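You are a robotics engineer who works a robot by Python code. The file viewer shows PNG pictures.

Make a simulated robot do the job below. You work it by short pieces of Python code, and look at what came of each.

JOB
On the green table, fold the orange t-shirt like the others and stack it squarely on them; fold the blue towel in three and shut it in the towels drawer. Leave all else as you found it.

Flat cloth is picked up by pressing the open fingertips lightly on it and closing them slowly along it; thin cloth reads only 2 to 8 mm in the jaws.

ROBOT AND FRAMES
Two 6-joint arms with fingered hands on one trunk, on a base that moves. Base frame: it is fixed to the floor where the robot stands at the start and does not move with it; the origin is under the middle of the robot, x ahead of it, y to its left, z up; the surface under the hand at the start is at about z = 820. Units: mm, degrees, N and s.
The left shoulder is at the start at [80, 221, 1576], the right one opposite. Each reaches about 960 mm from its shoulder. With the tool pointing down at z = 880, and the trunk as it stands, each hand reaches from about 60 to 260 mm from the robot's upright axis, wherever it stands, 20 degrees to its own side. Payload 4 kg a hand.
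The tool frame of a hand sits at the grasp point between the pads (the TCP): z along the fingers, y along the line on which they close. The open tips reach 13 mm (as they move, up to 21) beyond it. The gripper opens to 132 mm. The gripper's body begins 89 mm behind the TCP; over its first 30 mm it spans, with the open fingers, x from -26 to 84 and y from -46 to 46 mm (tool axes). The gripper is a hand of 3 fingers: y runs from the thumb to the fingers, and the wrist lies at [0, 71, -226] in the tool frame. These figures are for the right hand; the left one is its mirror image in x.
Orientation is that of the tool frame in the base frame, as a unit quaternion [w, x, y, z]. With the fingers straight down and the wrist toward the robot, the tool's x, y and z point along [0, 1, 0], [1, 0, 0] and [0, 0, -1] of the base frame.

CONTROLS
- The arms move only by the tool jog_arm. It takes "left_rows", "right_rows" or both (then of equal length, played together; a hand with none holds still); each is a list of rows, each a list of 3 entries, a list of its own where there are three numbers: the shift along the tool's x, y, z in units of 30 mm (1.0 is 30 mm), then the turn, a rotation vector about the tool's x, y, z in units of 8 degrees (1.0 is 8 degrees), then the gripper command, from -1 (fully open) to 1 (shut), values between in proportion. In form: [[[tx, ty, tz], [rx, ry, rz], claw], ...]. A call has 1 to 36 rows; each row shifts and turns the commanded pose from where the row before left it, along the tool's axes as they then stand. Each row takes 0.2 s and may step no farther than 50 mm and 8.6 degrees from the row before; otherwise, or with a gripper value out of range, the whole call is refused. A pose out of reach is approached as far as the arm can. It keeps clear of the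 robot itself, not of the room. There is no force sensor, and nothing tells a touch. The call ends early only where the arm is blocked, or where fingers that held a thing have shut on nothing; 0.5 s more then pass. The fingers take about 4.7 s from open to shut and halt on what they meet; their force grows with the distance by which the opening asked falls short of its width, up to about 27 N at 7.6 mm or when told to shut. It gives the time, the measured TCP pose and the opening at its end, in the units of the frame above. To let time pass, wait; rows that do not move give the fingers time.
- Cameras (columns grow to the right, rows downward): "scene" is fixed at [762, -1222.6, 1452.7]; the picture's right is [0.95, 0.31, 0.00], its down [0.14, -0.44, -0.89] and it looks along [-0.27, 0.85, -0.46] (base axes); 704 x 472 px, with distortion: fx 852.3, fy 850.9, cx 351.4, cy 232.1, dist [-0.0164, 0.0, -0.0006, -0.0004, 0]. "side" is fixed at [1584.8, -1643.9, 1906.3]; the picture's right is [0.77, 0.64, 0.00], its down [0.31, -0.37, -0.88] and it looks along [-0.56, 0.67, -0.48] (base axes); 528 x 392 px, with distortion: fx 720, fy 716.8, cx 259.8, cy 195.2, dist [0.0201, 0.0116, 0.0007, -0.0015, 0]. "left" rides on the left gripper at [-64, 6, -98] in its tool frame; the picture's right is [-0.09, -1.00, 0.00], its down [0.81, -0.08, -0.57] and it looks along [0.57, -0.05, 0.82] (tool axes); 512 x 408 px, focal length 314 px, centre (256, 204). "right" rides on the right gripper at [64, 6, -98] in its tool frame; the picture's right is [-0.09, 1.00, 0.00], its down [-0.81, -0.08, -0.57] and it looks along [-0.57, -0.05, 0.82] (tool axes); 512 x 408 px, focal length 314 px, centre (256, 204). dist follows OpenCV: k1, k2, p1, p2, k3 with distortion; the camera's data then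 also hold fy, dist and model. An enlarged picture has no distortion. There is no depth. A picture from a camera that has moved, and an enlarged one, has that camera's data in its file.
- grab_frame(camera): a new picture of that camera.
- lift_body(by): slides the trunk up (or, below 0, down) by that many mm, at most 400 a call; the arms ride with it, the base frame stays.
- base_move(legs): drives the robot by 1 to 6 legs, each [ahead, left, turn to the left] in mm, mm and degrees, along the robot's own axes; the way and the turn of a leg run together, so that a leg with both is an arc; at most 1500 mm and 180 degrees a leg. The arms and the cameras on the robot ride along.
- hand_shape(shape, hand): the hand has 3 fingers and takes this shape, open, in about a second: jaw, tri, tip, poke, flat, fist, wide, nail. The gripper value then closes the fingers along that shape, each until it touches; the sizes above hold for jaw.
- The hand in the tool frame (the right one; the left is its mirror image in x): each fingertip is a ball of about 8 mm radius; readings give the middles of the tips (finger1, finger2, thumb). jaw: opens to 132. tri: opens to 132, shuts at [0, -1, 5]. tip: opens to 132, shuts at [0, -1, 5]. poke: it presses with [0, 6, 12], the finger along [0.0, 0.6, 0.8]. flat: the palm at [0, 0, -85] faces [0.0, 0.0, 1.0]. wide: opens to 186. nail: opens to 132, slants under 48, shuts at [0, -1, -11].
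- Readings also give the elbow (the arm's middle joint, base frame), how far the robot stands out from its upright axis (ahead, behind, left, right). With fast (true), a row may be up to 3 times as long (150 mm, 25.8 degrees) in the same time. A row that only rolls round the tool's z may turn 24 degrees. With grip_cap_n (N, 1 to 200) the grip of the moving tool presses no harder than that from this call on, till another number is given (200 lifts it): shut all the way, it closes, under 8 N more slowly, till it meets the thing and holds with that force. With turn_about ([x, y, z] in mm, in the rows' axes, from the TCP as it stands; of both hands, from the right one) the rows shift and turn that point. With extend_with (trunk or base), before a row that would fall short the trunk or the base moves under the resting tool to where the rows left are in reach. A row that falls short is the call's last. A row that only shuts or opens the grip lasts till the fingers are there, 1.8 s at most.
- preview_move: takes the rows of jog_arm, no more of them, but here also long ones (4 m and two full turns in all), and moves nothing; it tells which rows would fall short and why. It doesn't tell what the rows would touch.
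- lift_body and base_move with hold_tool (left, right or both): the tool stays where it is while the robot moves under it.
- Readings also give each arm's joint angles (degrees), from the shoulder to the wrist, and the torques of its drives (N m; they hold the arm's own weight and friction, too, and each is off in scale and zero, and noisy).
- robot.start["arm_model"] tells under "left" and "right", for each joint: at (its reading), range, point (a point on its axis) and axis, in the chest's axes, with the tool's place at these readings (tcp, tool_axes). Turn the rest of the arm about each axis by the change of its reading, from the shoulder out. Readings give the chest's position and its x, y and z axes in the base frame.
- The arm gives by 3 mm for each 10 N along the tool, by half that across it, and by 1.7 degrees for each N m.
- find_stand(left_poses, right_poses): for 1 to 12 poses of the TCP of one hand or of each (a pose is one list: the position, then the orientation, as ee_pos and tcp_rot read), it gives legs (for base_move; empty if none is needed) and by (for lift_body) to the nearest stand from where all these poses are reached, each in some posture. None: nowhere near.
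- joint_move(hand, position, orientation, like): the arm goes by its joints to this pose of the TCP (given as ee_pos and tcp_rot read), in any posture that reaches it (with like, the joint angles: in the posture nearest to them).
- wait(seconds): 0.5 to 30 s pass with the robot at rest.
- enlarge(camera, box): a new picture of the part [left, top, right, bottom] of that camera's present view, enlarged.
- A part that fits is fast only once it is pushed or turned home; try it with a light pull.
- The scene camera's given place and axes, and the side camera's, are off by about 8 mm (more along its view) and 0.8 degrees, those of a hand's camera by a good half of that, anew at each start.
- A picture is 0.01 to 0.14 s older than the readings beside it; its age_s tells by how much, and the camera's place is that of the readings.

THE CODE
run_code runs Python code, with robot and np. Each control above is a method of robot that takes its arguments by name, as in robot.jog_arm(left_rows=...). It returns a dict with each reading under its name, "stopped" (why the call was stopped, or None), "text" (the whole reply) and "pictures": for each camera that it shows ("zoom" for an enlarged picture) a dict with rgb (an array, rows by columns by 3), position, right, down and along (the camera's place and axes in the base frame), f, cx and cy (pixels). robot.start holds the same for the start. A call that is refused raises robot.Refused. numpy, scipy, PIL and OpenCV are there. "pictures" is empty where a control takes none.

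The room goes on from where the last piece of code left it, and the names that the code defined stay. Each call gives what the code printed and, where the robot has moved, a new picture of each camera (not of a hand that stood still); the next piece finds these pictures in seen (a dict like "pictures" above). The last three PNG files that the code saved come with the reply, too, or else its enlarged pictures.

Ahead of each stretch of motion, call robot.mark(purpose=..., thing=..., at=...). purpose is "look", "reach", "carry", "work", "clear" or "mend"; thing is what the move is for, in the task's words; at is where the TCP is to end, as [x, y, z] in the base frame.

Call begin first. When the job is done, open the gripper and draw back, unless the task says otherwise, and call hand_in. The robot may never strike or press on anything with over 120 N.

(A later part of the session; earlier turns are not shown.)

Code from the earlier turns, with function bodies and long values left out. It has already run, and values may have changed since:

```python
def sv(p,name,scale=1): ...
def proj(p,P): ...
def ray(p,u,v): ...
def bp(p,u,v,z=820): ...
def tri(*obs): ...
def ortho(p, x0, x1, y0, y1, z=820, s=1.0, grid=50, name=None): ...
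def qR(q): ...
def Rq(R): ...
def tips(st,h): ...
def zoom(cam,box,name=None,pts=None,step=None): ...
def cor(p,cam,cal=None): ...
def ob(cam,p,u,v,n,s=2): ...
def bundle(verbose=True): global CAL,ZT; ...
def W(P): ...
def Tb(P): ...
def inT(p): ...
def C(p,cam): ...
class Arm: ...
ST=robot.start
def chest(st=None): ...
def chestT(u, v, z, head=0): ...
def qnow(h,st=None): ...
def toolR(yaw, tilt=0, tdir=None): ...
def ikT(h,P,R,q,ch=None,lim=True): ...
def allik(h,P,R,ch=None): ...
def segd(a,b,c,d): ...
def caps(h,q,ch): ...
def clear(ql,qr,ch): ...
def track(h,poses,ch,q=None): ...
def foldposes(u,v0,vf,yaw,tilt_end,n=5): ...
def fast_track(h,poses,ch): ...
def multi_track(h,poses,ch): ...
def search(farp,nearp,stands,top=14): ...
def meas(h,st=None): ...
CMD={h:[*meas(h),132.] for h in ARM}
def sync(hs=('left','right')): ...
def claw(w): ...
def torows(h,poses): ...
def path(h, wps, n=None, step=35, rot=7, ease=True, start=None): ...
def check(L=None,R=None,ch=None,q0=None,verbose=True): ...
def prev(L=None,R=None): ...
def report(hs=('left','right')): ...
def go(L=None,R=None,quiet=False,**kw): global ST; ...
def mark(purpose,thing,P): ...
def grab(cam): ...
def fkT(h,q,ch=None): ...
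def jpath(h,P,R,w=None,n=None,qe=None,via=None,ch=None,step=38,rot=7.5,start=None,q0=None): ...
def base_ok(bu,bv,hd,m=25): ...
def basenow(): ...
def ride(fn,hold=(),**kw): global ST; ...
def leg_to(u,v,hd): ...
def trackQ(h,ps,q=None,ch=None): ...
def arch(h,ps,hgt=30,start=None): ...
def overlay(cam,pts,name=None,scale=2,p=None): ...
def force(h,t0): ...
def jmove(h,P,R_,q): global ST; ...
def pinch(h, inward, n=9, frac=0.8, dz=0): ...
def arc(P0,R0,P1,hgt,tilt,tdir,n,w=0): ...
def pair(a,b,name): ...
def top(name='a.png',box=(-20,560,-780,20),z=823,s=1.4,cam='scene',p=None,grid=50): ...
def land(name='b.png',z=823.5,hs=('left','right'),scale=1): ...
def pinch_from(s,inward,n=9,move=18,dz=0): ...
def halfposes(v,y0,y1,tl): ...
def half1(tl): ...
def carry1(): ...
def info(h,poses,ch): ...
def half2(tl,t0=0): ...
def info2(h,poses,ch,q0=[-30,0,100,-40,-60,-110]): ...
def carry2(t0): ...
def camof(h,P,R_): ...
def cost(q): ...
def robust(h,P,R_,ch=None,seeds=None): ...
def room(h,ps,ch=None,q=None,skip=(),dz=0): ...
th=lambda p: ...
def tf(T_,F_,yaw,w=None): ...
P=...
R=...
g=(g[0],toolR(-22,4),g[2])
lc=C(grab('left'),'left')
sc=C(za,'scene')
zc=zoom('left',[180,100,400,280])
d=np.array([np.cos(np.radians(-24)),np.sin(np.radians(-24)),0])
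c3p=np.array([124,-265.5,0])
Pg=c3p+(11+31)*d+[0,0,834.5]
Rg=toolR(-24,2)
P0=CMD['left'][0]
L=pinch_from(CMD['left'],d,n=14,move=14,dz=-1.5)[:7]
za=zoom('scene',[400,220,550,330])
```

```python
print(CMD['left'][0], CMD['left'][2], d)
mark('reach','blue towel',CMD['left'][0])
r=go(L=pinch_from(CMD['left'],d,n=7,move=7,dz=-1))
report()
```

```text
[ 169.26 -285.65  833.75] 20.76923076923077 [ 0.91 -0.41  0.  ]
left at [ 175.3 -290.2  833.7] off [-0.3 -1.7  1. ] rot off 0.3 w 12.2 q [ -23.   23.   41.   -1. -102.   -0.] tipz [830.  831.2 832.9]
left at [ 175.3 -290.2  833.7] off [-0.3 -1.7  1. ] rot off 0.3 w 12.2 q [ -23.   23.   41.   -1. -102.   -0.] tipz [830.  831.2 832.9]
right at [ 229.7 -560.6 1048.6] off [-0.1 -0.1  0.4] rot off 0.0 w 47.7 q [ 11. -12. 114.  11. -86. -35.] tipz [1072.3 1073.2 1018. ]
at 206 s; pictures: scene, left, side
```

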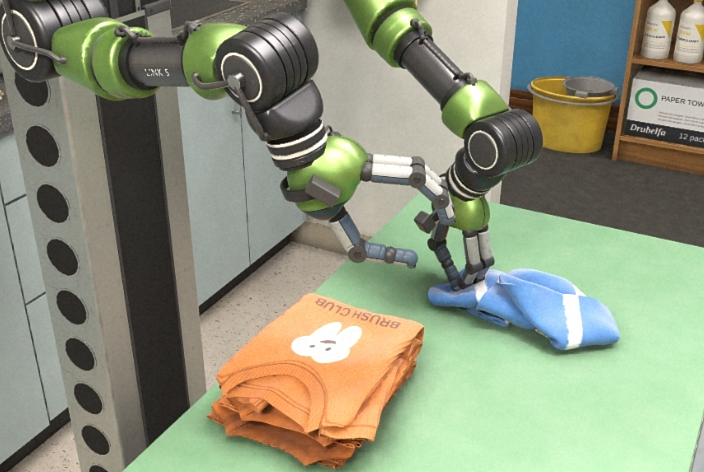

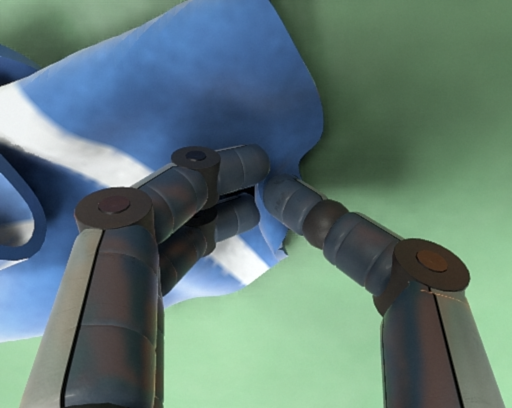

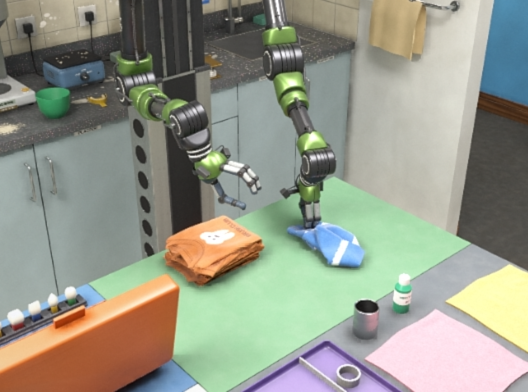

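```python
a=zoom('left',[170,90,370,290]); b=zoom('scene',[410,220,560,330])
sv(a,'a.png',1); sv(b,'b.png',1)
print(ST.keys())
print([Tb(t) for t in tips(ST,'left')])
import inspect
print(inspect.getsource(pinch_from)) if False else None
```

```text
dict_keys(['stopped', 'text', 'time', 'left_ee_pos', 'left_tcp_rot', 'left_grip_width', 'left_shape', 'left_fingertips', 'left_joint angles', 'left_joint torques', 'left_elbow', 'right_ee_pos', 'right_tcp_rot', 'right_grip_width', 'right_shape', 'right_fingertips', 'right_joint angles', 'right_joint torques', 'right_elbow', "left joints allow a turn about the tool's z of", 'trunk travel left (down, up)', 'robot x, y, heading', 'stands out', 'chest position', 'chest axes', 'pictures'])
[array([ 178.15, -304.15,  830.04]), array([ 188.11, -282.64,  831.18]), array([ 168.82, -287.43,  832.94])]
at 206 s; pictures: a.png, b.png
```

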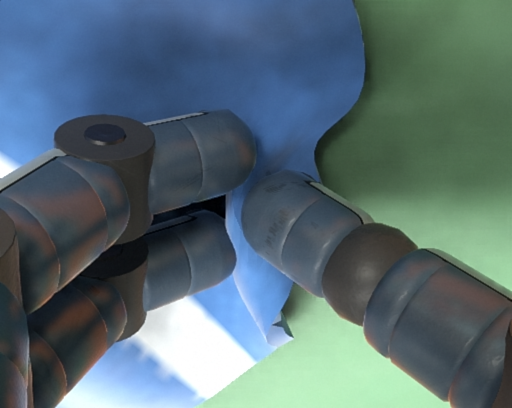

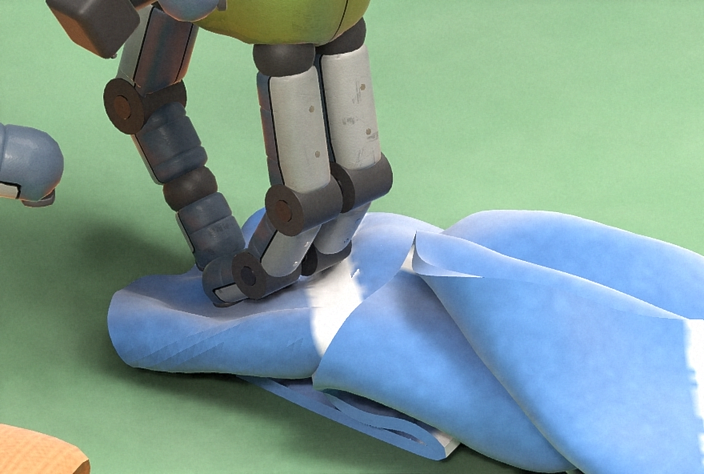

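```python
print(ST['text'][:1500])
P,R,w=meas('left')
for t in tips(ST,'left'):
    print(np.round(R.T@(Tb(t)-P),1))
print(CMD['left'])
```

```text
time: 205.7
left_ee_pos: [585.8, -195.1, 833.7]
left_tcp_rot: [0.015, 0.881, 0.472, 0.011]
left_grip_width: 12.2
left_shape: jaw
left_fingertips: [[-11.6, 8.1, 3.9], [12.1, 8.5, 2.9], [-0.1, -7.1, 0.5]]
left_joint angles: [-23.3, 23.4, 0.0, 40.8, -0.6, -102.0, -0.4]
left_joint torques: [-1.72, 13.79, 0.02, 4.69, -0.1, 0.13, -0.13]
left_elbow: [391.0, -71.0, 1246.0]
right_ee_pos: [594.1, -470.8, 1048.6]
right_tcp_rot: [0.293, 0.532, 0.694, 0.387]
right_grip_width: 47.7
right_shape: jaw
right_fingertips: [[12.4, 31.6, 6.0], [-12.2, 32.9, 6.2], [-0.2, -33.6, 3.9]]
right_joint angles: [10.8, -12.4, 0.0, 113.5, 10.6, -86.3, -34.9]
right_joint torques: [0.63, 3.33, -0.53, 8.09, 0.41, 0.37, -0.09]
right_elbow: [123.0, -392.0, 1200.0]
left joints allow a turn about the tool's z of: [170.0, -170.0]
trunk travel left (down, up): [-827.0, 13.0]
robot x, y, heading: [124.4, -176.7, -9.5]
stands out: [580.0, 290.0, 310.0, 330.0]
chest position: [123.3, -177.0, 1574.6]
chest axes: [[0.986, -0.1669, -0.0013], [0.1669, 0.986, 0.0006], [0.0012, -0.0008, 1.0]]
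Traceback (most recent call last):
  File "code107", line 2, in <module>
    P,R,w=meas('left')
    ^^^^^
ValueError: not enough values to unpack (expected 3, got 2)
at 206 s; pictures: none, as the robot has not moved
```

```python
st=CMD['left']
way=[(np.array([178,-290,880.]),toolR(-22,8),0),(np.array([200,-280,980.]),toolR(-15,33),0)]
p1=path('left',way,step=18,rot=5)
print(len(p1)); print(check(p1,None))
way2=[(np.array([240,-255,1130.]),toolR(-7,56),0),(np.array([305,-220,1330.]),toolR(0,78),0)]
p2=path('left',way+way2,step=25,rot=5)
print(len(p2)); print(check(p2,None))
```

```text
11
left n 11 err 0.2 margin 4 max dq [0. 3. 8. 0. 3. 1.] end [ -22.   -2.   99.    1. -105.    7.]
clear 166 at row 9
{'left': array([ -21.59,   -1.52,   99.25,    0.8 , -104.78,    6.7 ]), 'right': array([ 10.8, -12.4, 113.5,  10.6, -86.3, -34.9])}
25
left n 25 err 0.1 margin 4 max dq [ 0.  5. 11.  1.  4.  1.] end [ -17.    6.  135.  -11. -104.   11.]
clear 166 at row 9
{'left': array([ -16.96,    5.6 ,  135.03,  -10.66, -103.72,   10.91]), 'right': array([ 10.8, -12.4, 113.5,  10.6, -86.3, -34.9])}
at 206 s; pictures: none, as the robot has not moved
```

```python
way=[(np.array([178,-290,880.]),toolR(-22,10),0),(np.array([200,-280,980.]),toolR(-15,36),0)]
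mark('work','blue towel',[305,-220,1330])
r=go(L=path('left',way,step=18,rot=5))
report()
```

```text
left at [ 199.5 -281.4  979.3] off [-0.5 -1.4 -0.7] rot off 0.1 w 5.8 q [ -22.   -4.  101.    0. -101.    7.] tipz [980.  981.6 978.8]
left at [ 199.5 -281.4  979.3] off [-0.5 -1.4 -0.7] rot off 0.1 w 5.8 q [ -22.   -4.  101.    0. -101.    7.] tipz [980.  981.6 978.8]
right at [ 230.1 -560.5 1048.5] off [0.3 0.1 0.3] rot off 0.0 w 47.7 q [ 11. -12. 113.  11. -86. -35.] tipz [1072.2 1073.1 1017.9]
at 208 s; pictures: scene, left, side
```

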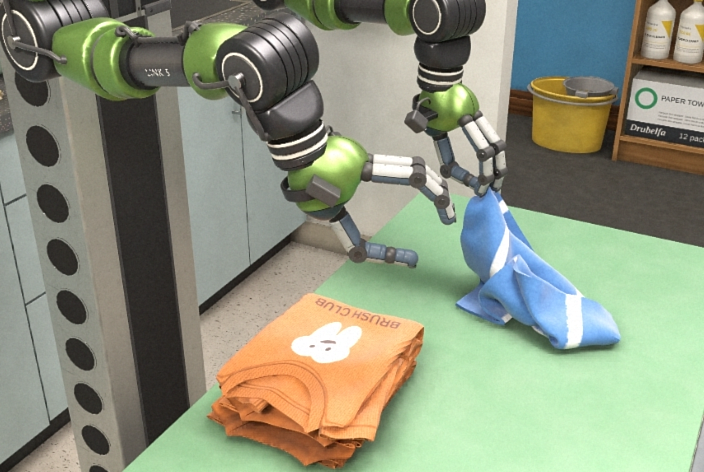

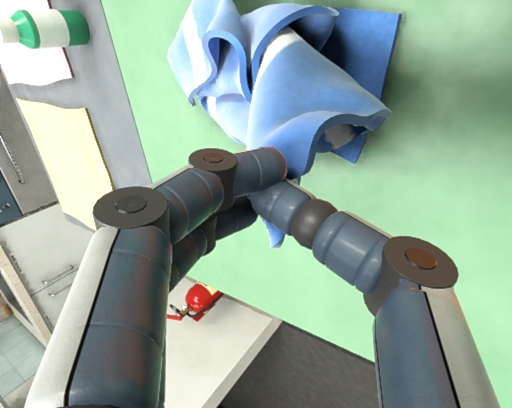

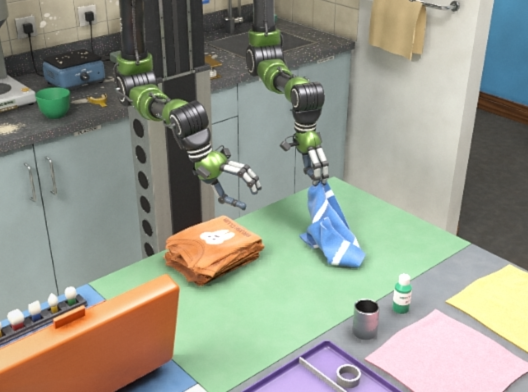

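```python
way2=[(np.array([240,-255,1130.]),toolR(-7,58),0),(np.array([305,-220,1330.]),toolR(0,80),0)]
p=path('left',way2,step=22,rot=5)
check(p,None)
r=go(L=p)
report()
```

```text
left n 20 err 0.1 margin 12 max dq [0. 1. 3. 1. 1. 1.] end [ -17.    4.  135.  -11. -101.   11.]
clear 167 at row 0
left at [ 304.3 -222.5 1329.6] off [-0.7 -2.5 -0.4] rot off 0.3 w 3.8 q [ -18.    4.  136.  -12. -101.   11.] tipz [1330.5 1339.3 1329.1]
left at [ 304.3 -222.5 1329.6] off [-0.7 -2.5 -0.4] rot off 0.3 w 3.8 q [ -18.    4.  136.  -12. -101.   11.] tipz [1330.5 1339.3 1329.1]
right at [ 229.9 -560.5 1048.6] off [0.1 0.  0.4] rot off 0.0 w 47.7 q [ 11. -12. 114.  11. -86. -35.] tipz [1072.3 1073.2 1018. ]
at 213 s; pictures: scene, left, side
```

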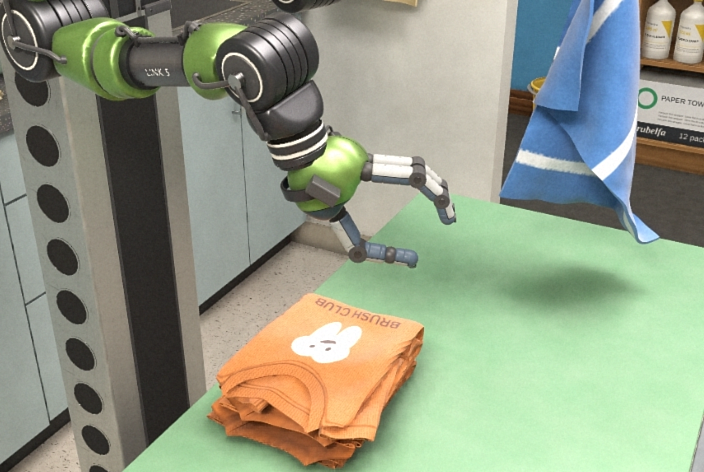

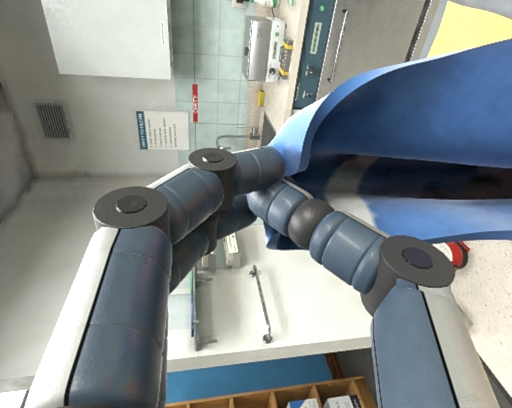

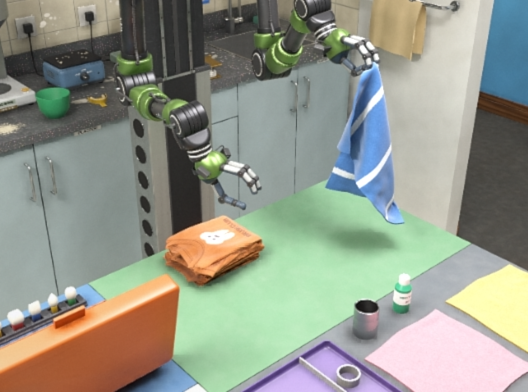

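```python
za=zoom('scene',[470,0,704,260]); zb=zoom('side',[300,30,440,240]); zc=grab('right')
sv(za,'a.png',1.3); sv(zb,'b.png',1.6); sv(zc,'c.png',1.5)
print(za['rgb'].shape, zb['rgb'].shape)
print(ST['left_fingertips'])
```

```text
(474, 704, 3) (393, 528, 3)
[[-12.4, 1.4, 2.3], [11.8, 10.6, 4.9], [-0.2, -0.7, -1.2]]
at 216 s; pictures: a.png, b.png, c.png
```

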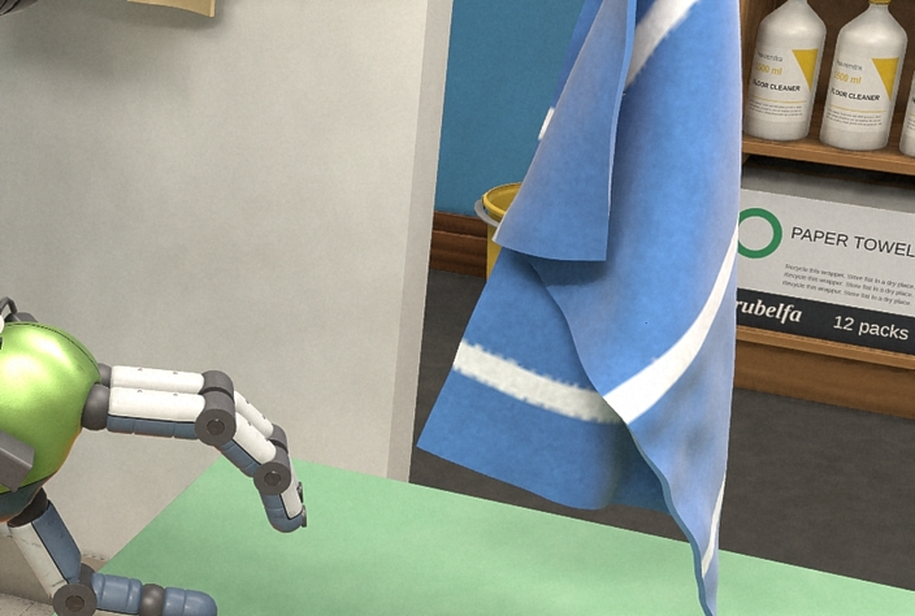

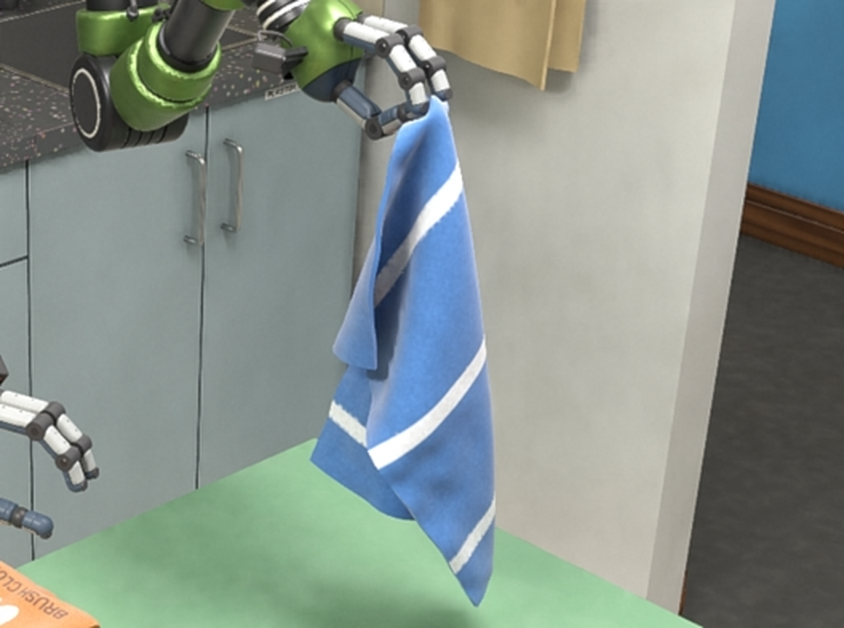

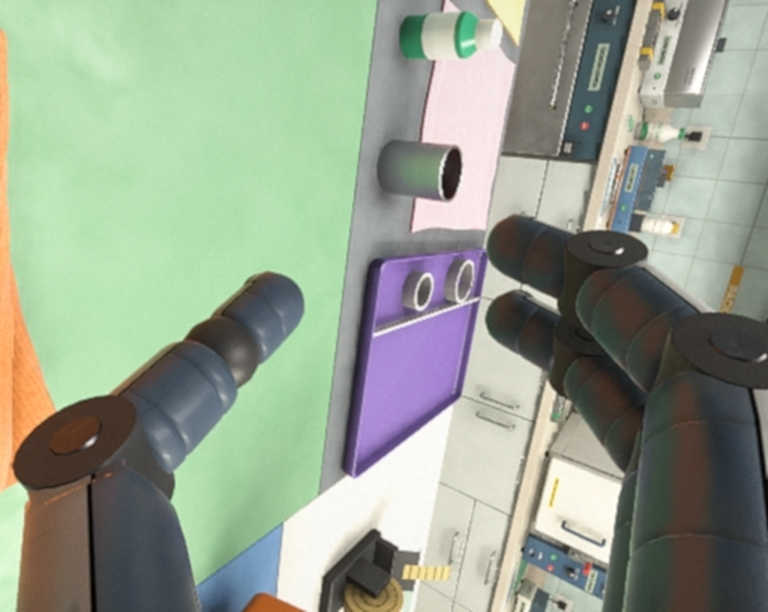

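```python
za=zoom('scene',[520,20,620,130]); zb=zoom('side',[335,95,385,165])
sv(za,'a.png',1.3); sv(zb,'b.png',1.6)
print(za['rgb'].shape, zb['rgb'].shape, za.get('age_s'))
```

```text
(474, 704, 3) (393, 528, 3) 0.033
at 218 s; pictures: a.png, b.png
```

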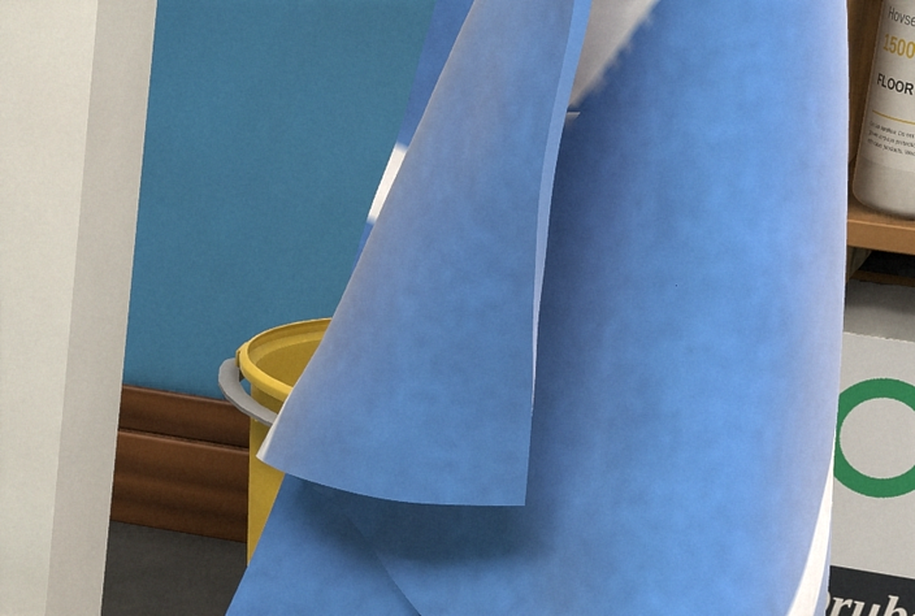

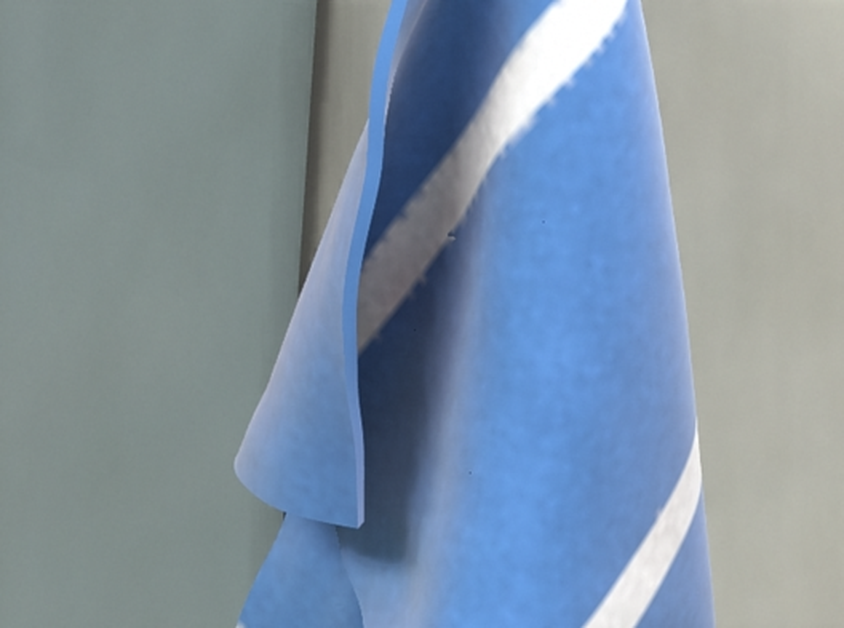

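```python
ca=C(za,'scene'); cb=C(zb,'side')
def T2(a,b): return tri((ca,a[0]/1.3,a[1]/1.3),(cb,b[0]/1.6,b[1]/1.6))
c4=T2((525,505),(357,527)); print('C4',c4)
# epipolar helper: for a scene pixel, list side pixels along the ray
def ray_pts(a,zs):
    out=[]
    for z in zs:
        p=bp(ca,a[0]/1.3,a[1]/1.3,z); q=np.array(proj(cb,p))*1.6
        out.append((np.round(p),np.round(q)))
    return out
for a in [(258,458),(400,500),(533,300),(560,110),(572,10)]:
    print(a)
    z0=bp(ca,a[0]/1.3,a[1]/1.3,1050)
    for z in np.arange(1040,1200,5):
        p=bp(ca,a[0]/1.3,a[1]/1.3,z); q=np.array(proj(cb,p)).ravel()[:2]*1.6
        if 180<q[0]<450: print('   ',np.round(p),np.round(q))
```

```text
C4 (array([ 318.17, -284.95, 1108.72]), [0.0, 0.0])
(258, 458)
    [ 217. -128. 1055.] [445. 432.]
    [ 221. -143. 1060.] [424. 434.]
    [ 225. -157. 1065.] [404. 436.]
    [ 228. -171. 1070.] [383. 438.]
    [ 232. -185. 1075.] [361. 440.]
    [ 236. -200. 1080.] [340. 443.]
    [ 240. -214. 1085.] [318. 445.]
    [ 243. -228. 1090.] [296. 447.]
    [ 247. -242. 1095.] [274. 449.]
    [ 251. -257. 1100.] [251. 451.]
    [ 255. -271. 1105.] [228. 454.]
    [ 259. -285. 1110.] [204. 456.]
    [ 262. -299. 1115.] [181. 458.]
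(400, 500)
    [ 268. -185. 1070.] [449. 493.]
    [ 271. -199. 1075.] [427. 495.]
    [ 274. -213. 1080.] [404. 497.]
    [ 278. -227. 1085.] [382. 499.]
    [ 281. -242. 1090.] [359. 501.]
    [ 284. -256. 1095.] [336. 503.]
    [ 287. -270. 1100.] [312. 504.]
    [ 291. -284. 1105.] [288. 506.]
    [ 294. -298. 1110.] [264. 508.]
    [ 297. -312. 1115.] [239. 510.]
    [ 301. -326. 1120.] [215. 512.]
    [ 304. -340. 1125.] [189. 515.]
(533, 300)
    [ 305. -239. 1140.] [436. 368.]
    [ 308. -256. 1145.] [408. 372.]
    [ 312. -272. 1150.] [380. 375.]
    [ 315. -288. 1155.] [351. 378.]
    [ 318. -305. 1160.] [321. 382.]
    [ 322. -321. 1165.] [291. 385.]
    [ 325. -337. 1170.] [261. 389.]
    [ 329. -354. 1175.] [230. 393.]
    [ 332. -370. 1180.] [199. 396.]
(560, 110)
    [ 307. -248. 1185.] [434. 233.]
    [ 311. -267. 1190.] [401. 239.]
    [ 315. -285. 1195.] [367. 244.]
(572, 10)
at 218 s; pictures: none, as the robot has not moved
```

```python
import inspect
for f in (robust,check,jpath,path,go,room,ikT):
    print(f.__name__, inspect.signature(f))
def Rzy(z,y):
    z=np.array(z,float); z/=np.linalg.norm(z); y=np.array(y,float); y-=z*(y@z); y/=np.linalg.norm(y)
    return np.column_stack([np.cross(y,z),y,z])
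print(np.round(toolR(0,80),2), np.round(Rzy([np.sin(np.radians(80)),0,-np.cos(np.radians(80))],[0,0,1]),2))
ch=chest()
def hv(a,el=0): 
    a=np.radians(a); el=np.radians(el); return np.array([np.cos(a)*np.cos(el),np.sin(a)*np.cos(el),np.sin(el)])
for psi in (-50,-65,-80,-95):
    for PL in ([305,-220,1330],[305,-170,1330],[260,-220,1330]):
        q,m=robust('left',np.array(PL,float),toolR(psi,80),ch)
        off=np.array([13*np.cos(np.radians(psi))+63*np.sin(np.radians(psi)),13*np.sin(np.radians(psi))-63*np.cos(np.radians(psi)),-221])
        Pc=np.array(PL)+off
        s=f'psi {psi} PL {PL} L {np.round(q) if q is not None else None} m {m:.0f} | '
        for el in (0,20):
            Rr=Rzy(hv(180+psi,el),hv(90+psi))
            q2,m2=robust('right',Pc,Rr,ch)
            s+=f' el{el} {np.round(q2) if q2 is not None else None} m {m2:.0f}'
        print(s)
```

```text
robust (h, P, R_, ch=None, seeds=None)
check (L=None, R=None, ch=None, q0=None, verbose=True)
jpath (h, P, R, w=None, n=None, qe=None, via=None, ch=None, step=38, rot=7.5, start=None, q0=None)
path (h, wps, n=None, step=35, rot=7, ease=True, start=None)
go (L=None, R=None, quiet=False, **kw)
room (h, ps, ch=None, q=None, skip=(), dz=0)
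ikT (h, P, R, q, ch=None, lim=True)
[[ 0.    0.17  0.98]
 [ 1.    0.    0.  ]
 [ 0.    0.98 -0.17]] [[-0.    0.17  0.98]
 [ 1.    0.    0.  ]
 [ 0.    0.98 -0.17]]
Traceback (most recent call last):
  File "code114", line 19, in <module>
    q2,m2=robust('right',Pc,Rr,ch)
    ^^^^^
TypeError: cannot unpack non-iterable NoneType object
at 218 s; pictures: none, as the robot has not moved
```

```python
def rb(h,P,R,ch=None):
    o=robust(h,np.array(P,float),R,ch if ch is not None else chest())
    return (None,-99) if o is None else o
def fq(o): return f"{np.round(o[0]).astype(int) if o[0] is not None else None} m{o[1]:.0f}"
for psi in (-50,-65,-80,-95):
    for PL in ([305,-220,1330],[305,-290,1330],[240,-250,1330]):
        o=rb('left',PL,toolR(psi,80))
        off=np.array([13*np.cos(np.radians(psi))+63*np.sin(np.radians(psi)),13*np.sin(np.radians(psi))-63*np.cos(np.radians(psi)),-221])
        Pc=np.array(PL)+off
        s=f'psi {psi} PL {PL} L {fq(o)} | '
        for el in (0,20):
            Rr=Rzy(hv(180+psi,el),hv(90+psi))
            s+=f' el{el} {fq(rb("right",Pc,Rr))}'
        print(s)
```

```text
psi -50 PL [305, -220, 1330] L [  10   13  124   36 -110  -39] m5 |  el0 None m-99 el20 None m-99
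psi -50 PL [305, -290, 1330] L [   0   12  125   30 -106  -33] m9 |  el0 None m-99 el20 None m-99
psi -50 PL [240, -250, 1330] L [   7    4  136   35 -111  -36] m4 |  el0 None m-99 el20 None m-99
psi -65 PL [305, -220, 1330] L [  13   19  114   44 -115  -52] m-0 |  el0 None m-99 el20 None m-99
psi -65 PL [305, -290, 1330] L [   4   18  116   40 -111  -46] m4 |  el0 None m-99 el20 None m-99
psi -65 PL [240, -250, 1330] L [  10   10  127   44 -117  -47] m-2 |  el0 None m-99 el20 None m-99
psi -80 PL [305, -220, 1330] L [  13   26  103   48 -121  -65] m-6 |  el0 None m-99 el20 None m-99
psi -80 PL [305, -290, 1330] L [   5   25  105   46 -117  -59] m-2 |  el0 None m-99 el20 None m-99
psi -80 PL [240, -250, 1330] L [  11   17  117   50 -123  -59] m-8 |  el0 [ -10   24   48   76 -128  -23] m-13 el20 None m-99
psi -95 PL [305, -220, 1330] L [  12   33   90   49 -126  -78] m-11 |  el0 [ -12   26   45   82 -111  -20] m4 el20 None m-99
psi -95 PL [305, -290, 1330] L [   5   32   93   48 -122  -72] m-7 |  el0 [  -5   24   49   80 -119  -20] m-4 el20 None m-99
psi -95 PL [240, -250, 1330] L [  10   24  106   52 -129  -71] m-14 |  el0 [ -10   12   66   85 -114  -13] m1 el20 [ -12   21   38   91 -119  -40] m-4
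at 218 s; pictures: none, as the robot has not moved
```

```python
res=[]
for psi in (-45,-55,-65):
  for PL in ([305,-220,1330],[305,-170,1330],[250,-200,1330]):
    for tl in (80,95):
        o=rb('left',PL,toolR(psi,tl))
        print('L',psi,PL,tl,fq(o))
print()
for PC in ([265,-270,1115],[265,-220,1115],[210,-250,1115]):
  for pr in (75,85,95):
    s=f'{PC} {pr}: '
    for el in (-15,0,15):
        s+=f' el{el} '+fq(rb('right',PC,Rzy(hv(pr,el),hv(pr-90))))
    print(s)
```

```text
L -45 [305, -220, 1330] 80 [   8   11  126   33 -108  -35] m7
L -45 [305, -220, 1330] 95 [ 11   4 124  43 -89 -41] m23
L -45 [305, -170, 1330] 80 [  16   12  124   37 -110  -40] m5
L -45 [305, -170, 1330] 95 [ 19   5 122  47 -93 -46] m22
L -45 [250, -200, 1330] 80 [  14    4  135   36 -111  -37] m4
L -45 [250, -200, 1330] 95 [ 17  -3 132  46 -93 -44] m15
L -55 [305, -220, 1330] 80 [  11   15  121   39 -111  -44] m4
L -55 [305, -220, 1330] 95 [ 14   9 118  50 -96 -49] m19
L -55 [305, -170, 1330] 80 [  18   16  118   42 -114  -48] m1
L -55 [305, -170, 1330] 95 [  21   11  115   54 -100  -53] m15
L -55 [250, -200, 1330] 80 [  16    9  129   42 -116  -45] m-1
L -55 [250, -200, 1330] 95 [  20    2  126   53 -100  -51] m15
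L -65 [305, -220, 1330] 80 [  13   19  114   44 -115  -52] m-0
L -65 [305, -220, 1330] 95 [  16   14  110   56 -102  -57] m13
L -65 [305, -170, 1330] 80 [  19   21  111   46 -118  -56] m-3
L -65 [305, -170, 1330] 95 [  22   16  107   58 -106  -60] m9
L -65 [250, -200, 1330] 80 [  17   13  123   47 -120  -52] m-5
L -65 [250, -200, 1330] 95 [  21    8  119   59 -107  -57] m8

[265, -270, 1115] 75:  el-15 [  -8   18   69   77 -107    3] m8 el0 [  -7   20   56   86 -107  -15] m8 el15 [  -8   29   30   91 -111  -39] m4
[265, -270, 1115] 85:  el-15 [  -8   25   58   74 -116   -4] m-1 el0 [  -7   30   40   80 -116  -23] m-1 el15 None m-99
[265, -270, 1115] 95:  el-15 [  -9   34   42   67 -122  -14] m-7 el0 None m-99 el15 None m-99
[265, -220, 1115] 75:  el-15 [ -14   19   67   78 -101    4] m14 el0 [ -13   22   53   87 -102  -15] m13 el15 [ -14   34   20   93 -106  -44] m-4
[265, -220, 1115] 85:  el-15 [ -13   27   55   75 -110   -3] m5 el0 [ -13   32   35   81 -111  -24] m4 el15 None m-99
[265, -220, 1115] 95:  el-15 [ -14   37   37   68 -117  -14] m-2 el0 None m-99 el15 None m-99
[210, -250, 1115] 75:  el-15 [ -12    9   81   78 -104    7] m11 el0 [ -11   10   69   88 -104  -11] m11 el15 [ -12   16   51   95 -107  -30] m8
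[210, -250, 1115] 85:  el-15 [ -11   16   72   77 -114    2] m1 el0 [ -11   18   59   84 -114  -14] m1 el15 [ -11   25   36   89 -117  -36] m-2
[210, -250, 1115] 95:  el-15 [ -12   23   61   73 -122   -4] m-7 el0 [ -11   27   45   78 -122  -22] m-7 el15 None m-99
at 218 s; pictures: none, as the robot has not moved
```

```python
PLt=np.array([290,-185,1330.]); RLt=toolR(-65,95)
PRt=np.array([255,-345,1130.]); RRt=Rzy(hv(66,-3),hv(-24))
n=20
pl=path('left',[(PLt,RLt,0)],n=n)
pr=path('right',[(PRt,RRt,50)],n=n)
check(pl,pr)
print(room('right',pr)); print(room('left',pl))
print(prev(pl,pr))
g=grab('left'); sv(g,'a.png',1.5)
```

```text
left n 20 err 0.2 margin 9 max dq [3. 2. 3. 5. 2. 4.] end [  21.   13.  111.   58. -106.  -59.]
right n 20 err 0.1 margin 5 max dq [1. 2. 3. 4. 3. 2.] end [   2.    9.   75.   86. -107.   -4.]
clear 209 at row 20
right room {}
126
left room {}
348
every row is in reach
left fingertips at the last pose, as now bent (base frame): [[703.0, -118.0, 1332.0], [727.0, -114.0, 1340.0], [714.0, -112.0, 1329.0]]
right fingertips at the last pose, as now bent (base frame): [[686.0, -273.0, 1141.0], [685.0, -275.0, 1117.0], [630.0, -240.0, 1129.0]]
None
at 220 s; pictures: scene, side, a.png
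```

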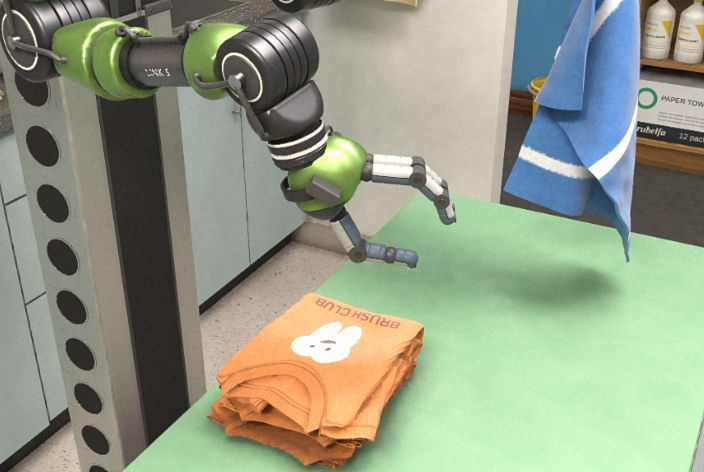

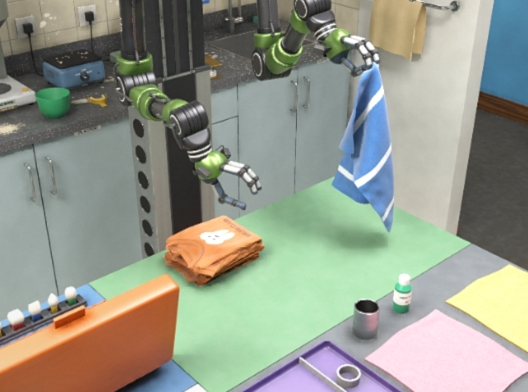

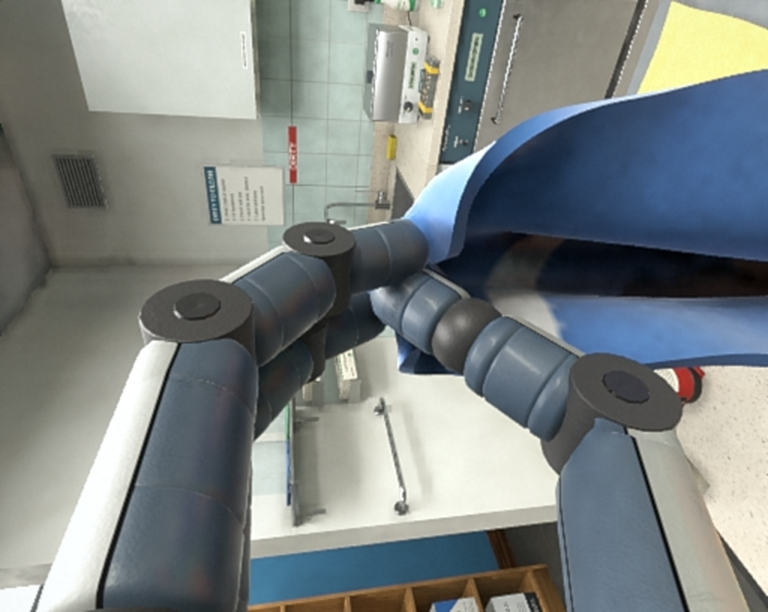

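```python
mark('reach','blue towel',[238,-215,1125])
r=go(L=pl,R=pr)
report()
```

```text
left at [ 289.5 -187.2 1329.8] off [-0.5 -2.2 -0.2] rot off 0.2 w 3.5 q [  21.   13.  112.   58. -106.  -58.] tipz [1331.4 1339.6 1329. ]
right at [ 255.5 -344.2 1129.4] off [ 0.5  0.8 -0.6] rot off 0.3 w 47.7 q [   1.    8.   77.   86. -107.   -4.] tipz [1141.5 1116.9 1128.9]
left at [ 289.5 -187.2 1329.8] off [-0.5 -2.2 -0.2] rot off 0.2 w 3.5 q [  21.   13.  112.   58. -106.  -58.] tipz [1331.4 1339.6 1329. ]
right at [ 255.5 -344.2 1129.4] off [ 0.5  0.8 -0.6] rot off 0.3 w 47.7 q [   1.    8.   77.   86. -107.   -4.] tipz [1141.5 1116.9 1128.9]
at 225 s; pictures: scene, right, left, side
```

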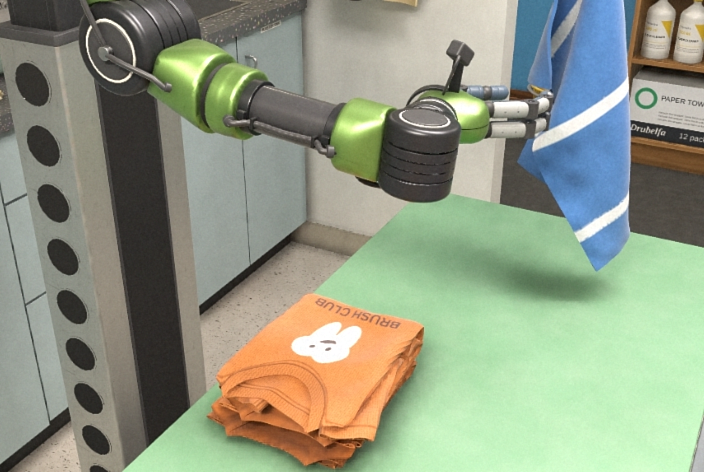

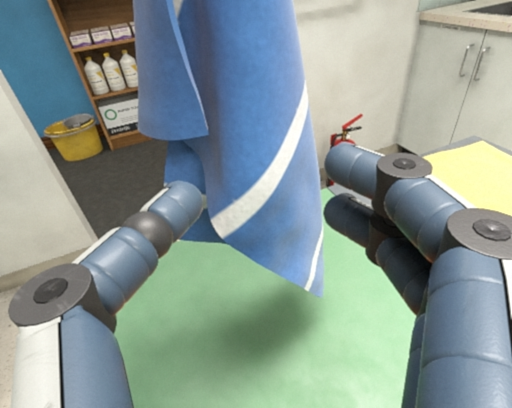

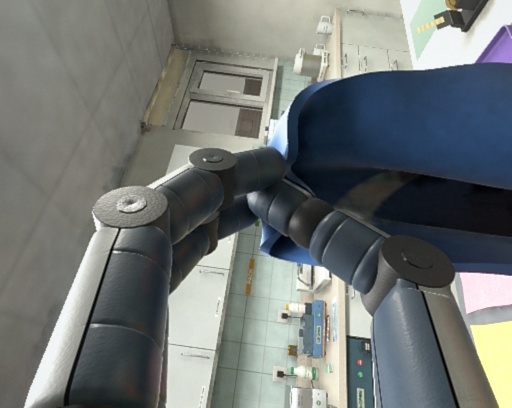

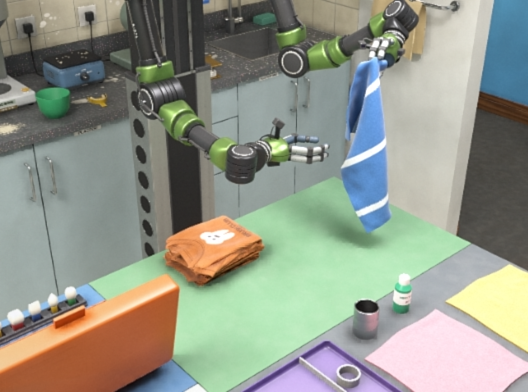

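```python
import time; time.sleep(2.5)
za=zoom('scene',[490,20,600,130]); zb=zoom('side',[325,95,385,165]); zc=zoom('right',[110,0,290,170])
sv(za,'a.png',1.3); sv(zb,'b.png',1.6); sv(zc,'c.png',1.6)
```

```text
at 228 s; pictures: a.png, b.png, c.png
```

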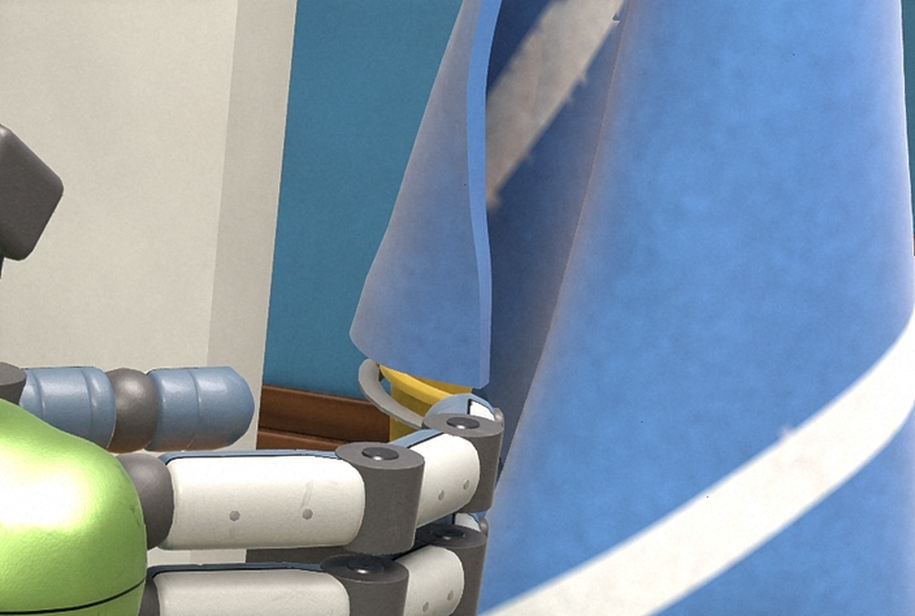

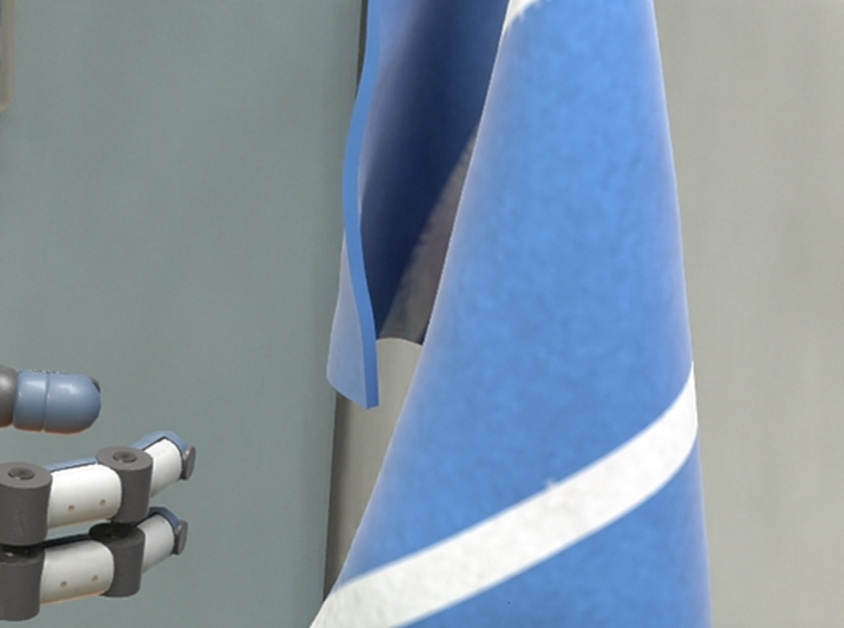

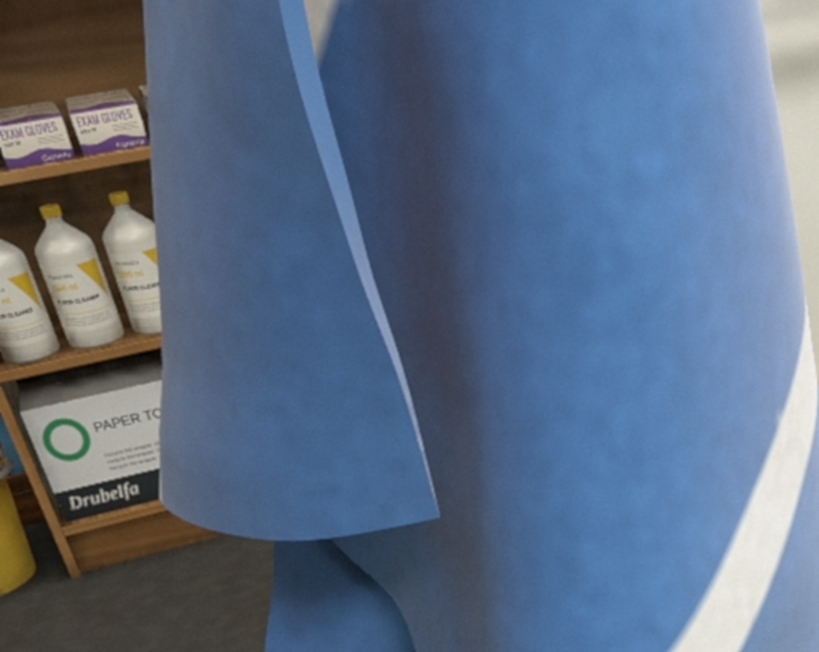

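```python
ca=C(za,'scene'); cb=C(zb,'side'); cc=C(zc,'right')
print('C4 ab',tri((ca,483/1.3,388/1.3),(cb,372/1.6,407/1.6)))
print('C4 abc',tri((ca,483/1.3,388/1.3),(cb,372/1.6,407/1.6),(cc,438/1.6,518/1.6)))
def epi(c1,s1,a,c2,s2,zs,c3=None,s3=None):
    print(a)
    for z in zs:
        p=bp(c1,a[0]/s1,a[1]/s1,z); q=np.array(proj(c2,p)).ravel()[:2]*s2
        t='' if c3 is None else np.round(np.array(proj(c3,p)).ravel()[:2]*s3)
        print('   ',np.round(p),np.round(q),t)
epi(cc,1.6,(300,540),ca,1.3,np.arange(1100,1118,3),cb,1.6)
epi(cc,1.6,(200,525),ca,1.3,np.arange(1097,1115,3),cb,1.6)
epi(ca,1.3,(483,270),cb,1.6,np.arange(1128,1146,3),cc,1.6)
epi(ca,1.3,(478,170),cb,1.6,np.arange(1148,1170,3),cc,1.6)
```

```text
C4 ab (array([ 264.46, -239.37, 1113.63]), [0.1, 0.1])
C4 abc (array([ 263.29, -237.54, 1112.64]), [0.8, 0.4, 0.5])
(300, 540)
    [ 242. -205. 1100.] [424. 387.] [392. 393.]
    [ 241. -211. 1103.] [415. 383.] [376. 389.]
    [ 241. -218. 1106.] [405. 378.] [361. 385.]
    [ 240. -224. 1109.] [396. 373.] [345. 382.]
    [ 239. -231. 1112.] [386. 368.] [329. 378.]
    [ 239. -237. 1115.] [377. 363.] [313. 374.]
(200, 525)
    [ 225. -178. 1097.] [387. 358.] [410. 360.]
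    [ 225. -185. 1100.] [379. 354.] [394. 358.]
    [ 225. -192. 1103.] [371. 351.] [378. 355.]
    [ 225. -199. 1106.] [363. 347.] [363. 352.]
    [ 224. -206. 1109.] [354. 343.] [347. 349.]
    [ 224. -214. 1112.] [346. 339.] [331. 347.]
(483, 270)
    [ 251. -197. 1128.] [437. 310.] [302. 380.]
    [ 253. -207. 1131.] [422. 312.] [322. 376.]
    [ 256. -217. 1134.] [406. 315.] [344. 372.]
    [ 258. -227. 1137.] [391. 317.] [367. 368.]
    [ 261. -237. 1140.] [375. 319.] [393. 363.]
    [ 263. -246. 1143.] [359. 321.] [421. 358.]
(478, 170)
    [ 244. -185. 1148.] [452. 231.] [225. 263.]
    [ 247. -196. 1151.] [436. 233.] [245. 255.]
    [ 250. -206. 1154.] [419. 236.] [266. 247.]
    [ 252. -217. 1157.] [402. 239.] [289. 238.]
    [ 255. -227. 1160.] [385. 241.] [314. 228.]
    [ 258. -238. 1163.] [368. 244.] [342. 217.]
    [ 260. -249. 1166.] [351. 247.] [373. 205.]
    [ 263. -259. 1169.] [333. 250.] [407. 192.]
at 228 s; pictures: none, as the robot has not moved
```

```python
print('scene silhouette'); 
for a in [(535,388),(555,300),(575,220)]:
    for z in (1115,1125,1135,1145,1155):
        p=bp(ca,a[0]/1.3,a[1]/1.3,z)
        if -300<p[1]<-190: print(a,np.round(p),np.round(np.array(proj(cb,p)).ravel()[:2]*1.6),np.round(np.array(proj(cc,p)).ravel()[:2]*1.6))
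g0=grab('right'); g1=grab('scene'); g2=grab('side')
print('stripe end',tri((C(g0,'right'),222,237),(C(g1,'scene'),534,151),(C(g2,'side'),343,169)))
for hd in (78,82,86,90):
    s=f'{hd}: '
    for el,roll in ((0,0),(-15,0),(-25,0),(-15,15),(-15,-15)):
        s+=f' [{el},{roll}] '+fq(rb('right',[238,-225,1136],Rzy(hv(hd,el),hv(hd-90,roll))))
    print(s)
sv(g0,'a.png',1.6)
```

```text
scene silhouette
(535, 388) [ 276. -239. 1115.] [404. 415.] [508. 487.]
(535, 388) [ 283. -269. 1125.] [354. 420.] [606. 485.]
(535, 388) [ 291. -299. 1135.] [302. 426.] [737. 482.]
(555, 300) [ 270. -203. 1125.] [472. 345.] [409. 381.]
(555, 300) [ 278. -235. 1135.] [419. 351.] [492. 368.]
(555, 300) [ 285. -268. 1145.] [365. 358.] [601. 351.]
(555, 300) [ 293. -300. 1155.] [310. 365.] [751. 328.]
(575, 220) [ 273. -205. 1145.] [479. 287.] [406. 272.]
(575, 220) [ 281. -240. 1155.] [423. 295.] [500. 245.]
stripe end (array([ 255.43, -248.06, 1029.03]), [0.8, 1.1, 0.8])
78:  [0,0] [ -13   17   64   88 -105  -10] m10 [-15,0] [ -14   16   75   79 -105    8] m10 [-25,0] [ -15   17   81   72 -107   19] m8 [-15,15] [ -14   16   79   70 -106   -3] m9 [-15,-15] [ -13   15   73   87 -103   19] m12
82:  [0,0] [ -13   20   59   86 -109  -11] m6 [-15,0] [ -14   19   72   78 -109    6] m6 [-25,0] [ -15   19   77   72 -111   16] m4 [-15,15] [ -14   18   75   69 -109   -5] m6 [-15,-15] [ -13   18   69   87 -107   17] m8
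86:  [0,0] [ -13   24   54   85 -113  -14] m2 [-15,0] [ -13   21   67   77 -113    4] m2 [-25,0] [ -15   22   73   72 -114   13] m1 [-15,15] [ -14   21   71   68 -113   -8] m2 [-15,-15] [ -13   21   65   86 -111   15] m4
90:  [0,0] [ -13   27   48   83 -116  -17] m-1 [-15,0] [ -14   24   63   76 -116    1] m-1 [-25,0] [ -15   24   69   71 -117   11] m-2 [-15,15] [ -14   24   67   67 -116  -11] m-1 [-15,-15] [ -13   24   60   85 -115   13] m0
at 228 s; pictures: a.png
```

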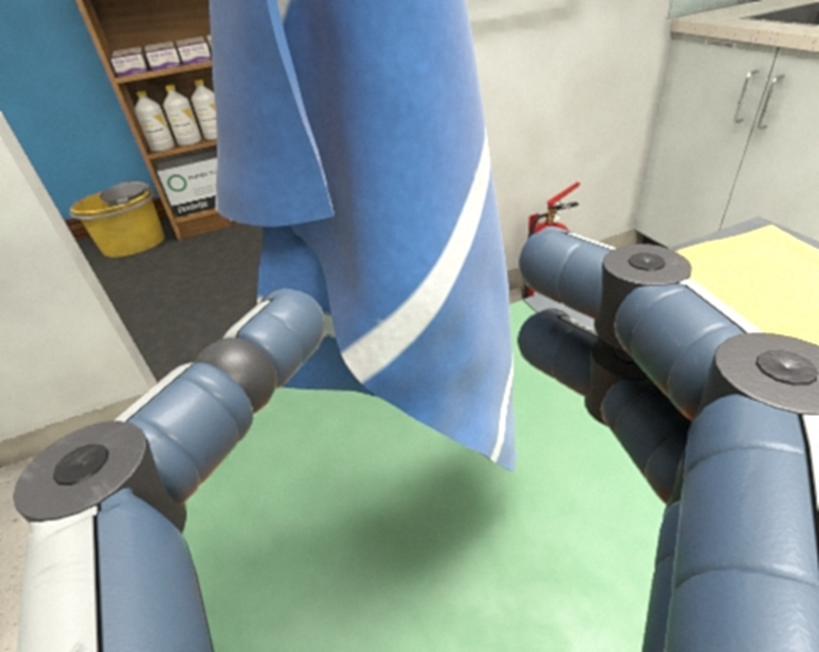

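```python
def fromF(F,R,w): return np.array(F,float)-R[:,1]*(w+17)/2-R[:,2]*5.5
R75=Rzy(hv(74,-4),hv(-16)); R82=Rzy(hv(82,-5),hv(-8)); R79=Rzy(hv(79,-5),hv(-11))
w=50
wp=[(fromF([285,-285,1139],R75,w),R75,w),(fromF([279,-257,1140],R79,w),R79,w),(fromF([272.5,-238,1140],R79,w),R79,w),(fromF([262,-225,1140],R82,w),R82,w),(fromF([248,-218,1140],R82,w),R82,w)]
pr=path('right',wp,n=16)
check(None,pr)
for p in pr: print(np.round(p[0]+p[1][:,1]*33.5+p[1][:,2]*5.5),end='')
print(); prev(None,pr)
```

```text
right n 16 err 0.1 margin 6 max dq [1. 1. 2. 0. 1. 1.] end [ -14.   15.   71.   85. -108.   -2.]
clear 141 at row 15
[ 288. -349. 1131.][ 288. -340. 1132.][ 288. -329. 1134.][ 287. -319. 1136.][ 287. -309. 1137.][ 286. -299. 1138.][ 285. -289. 1139.][ 284. -278. 1139.][ 282. -268. 1140.][ 279. -258. 1140.][ 276. -248. 1140.][ 273. -239. 1140.][ 267. -230. 1140.][ 260. -224. 1140.][ 252. -220. 1140.][ 248. -218. 1140.]
every row is in reach
right fingertips at the last pose, as now bent (base frame): [[669.0, -133.0, 1151.0], [668.0, -135.0, 1127.0], [606.0, -116.0, 1139.0]]
at 228 s; pictures: scene, side
```

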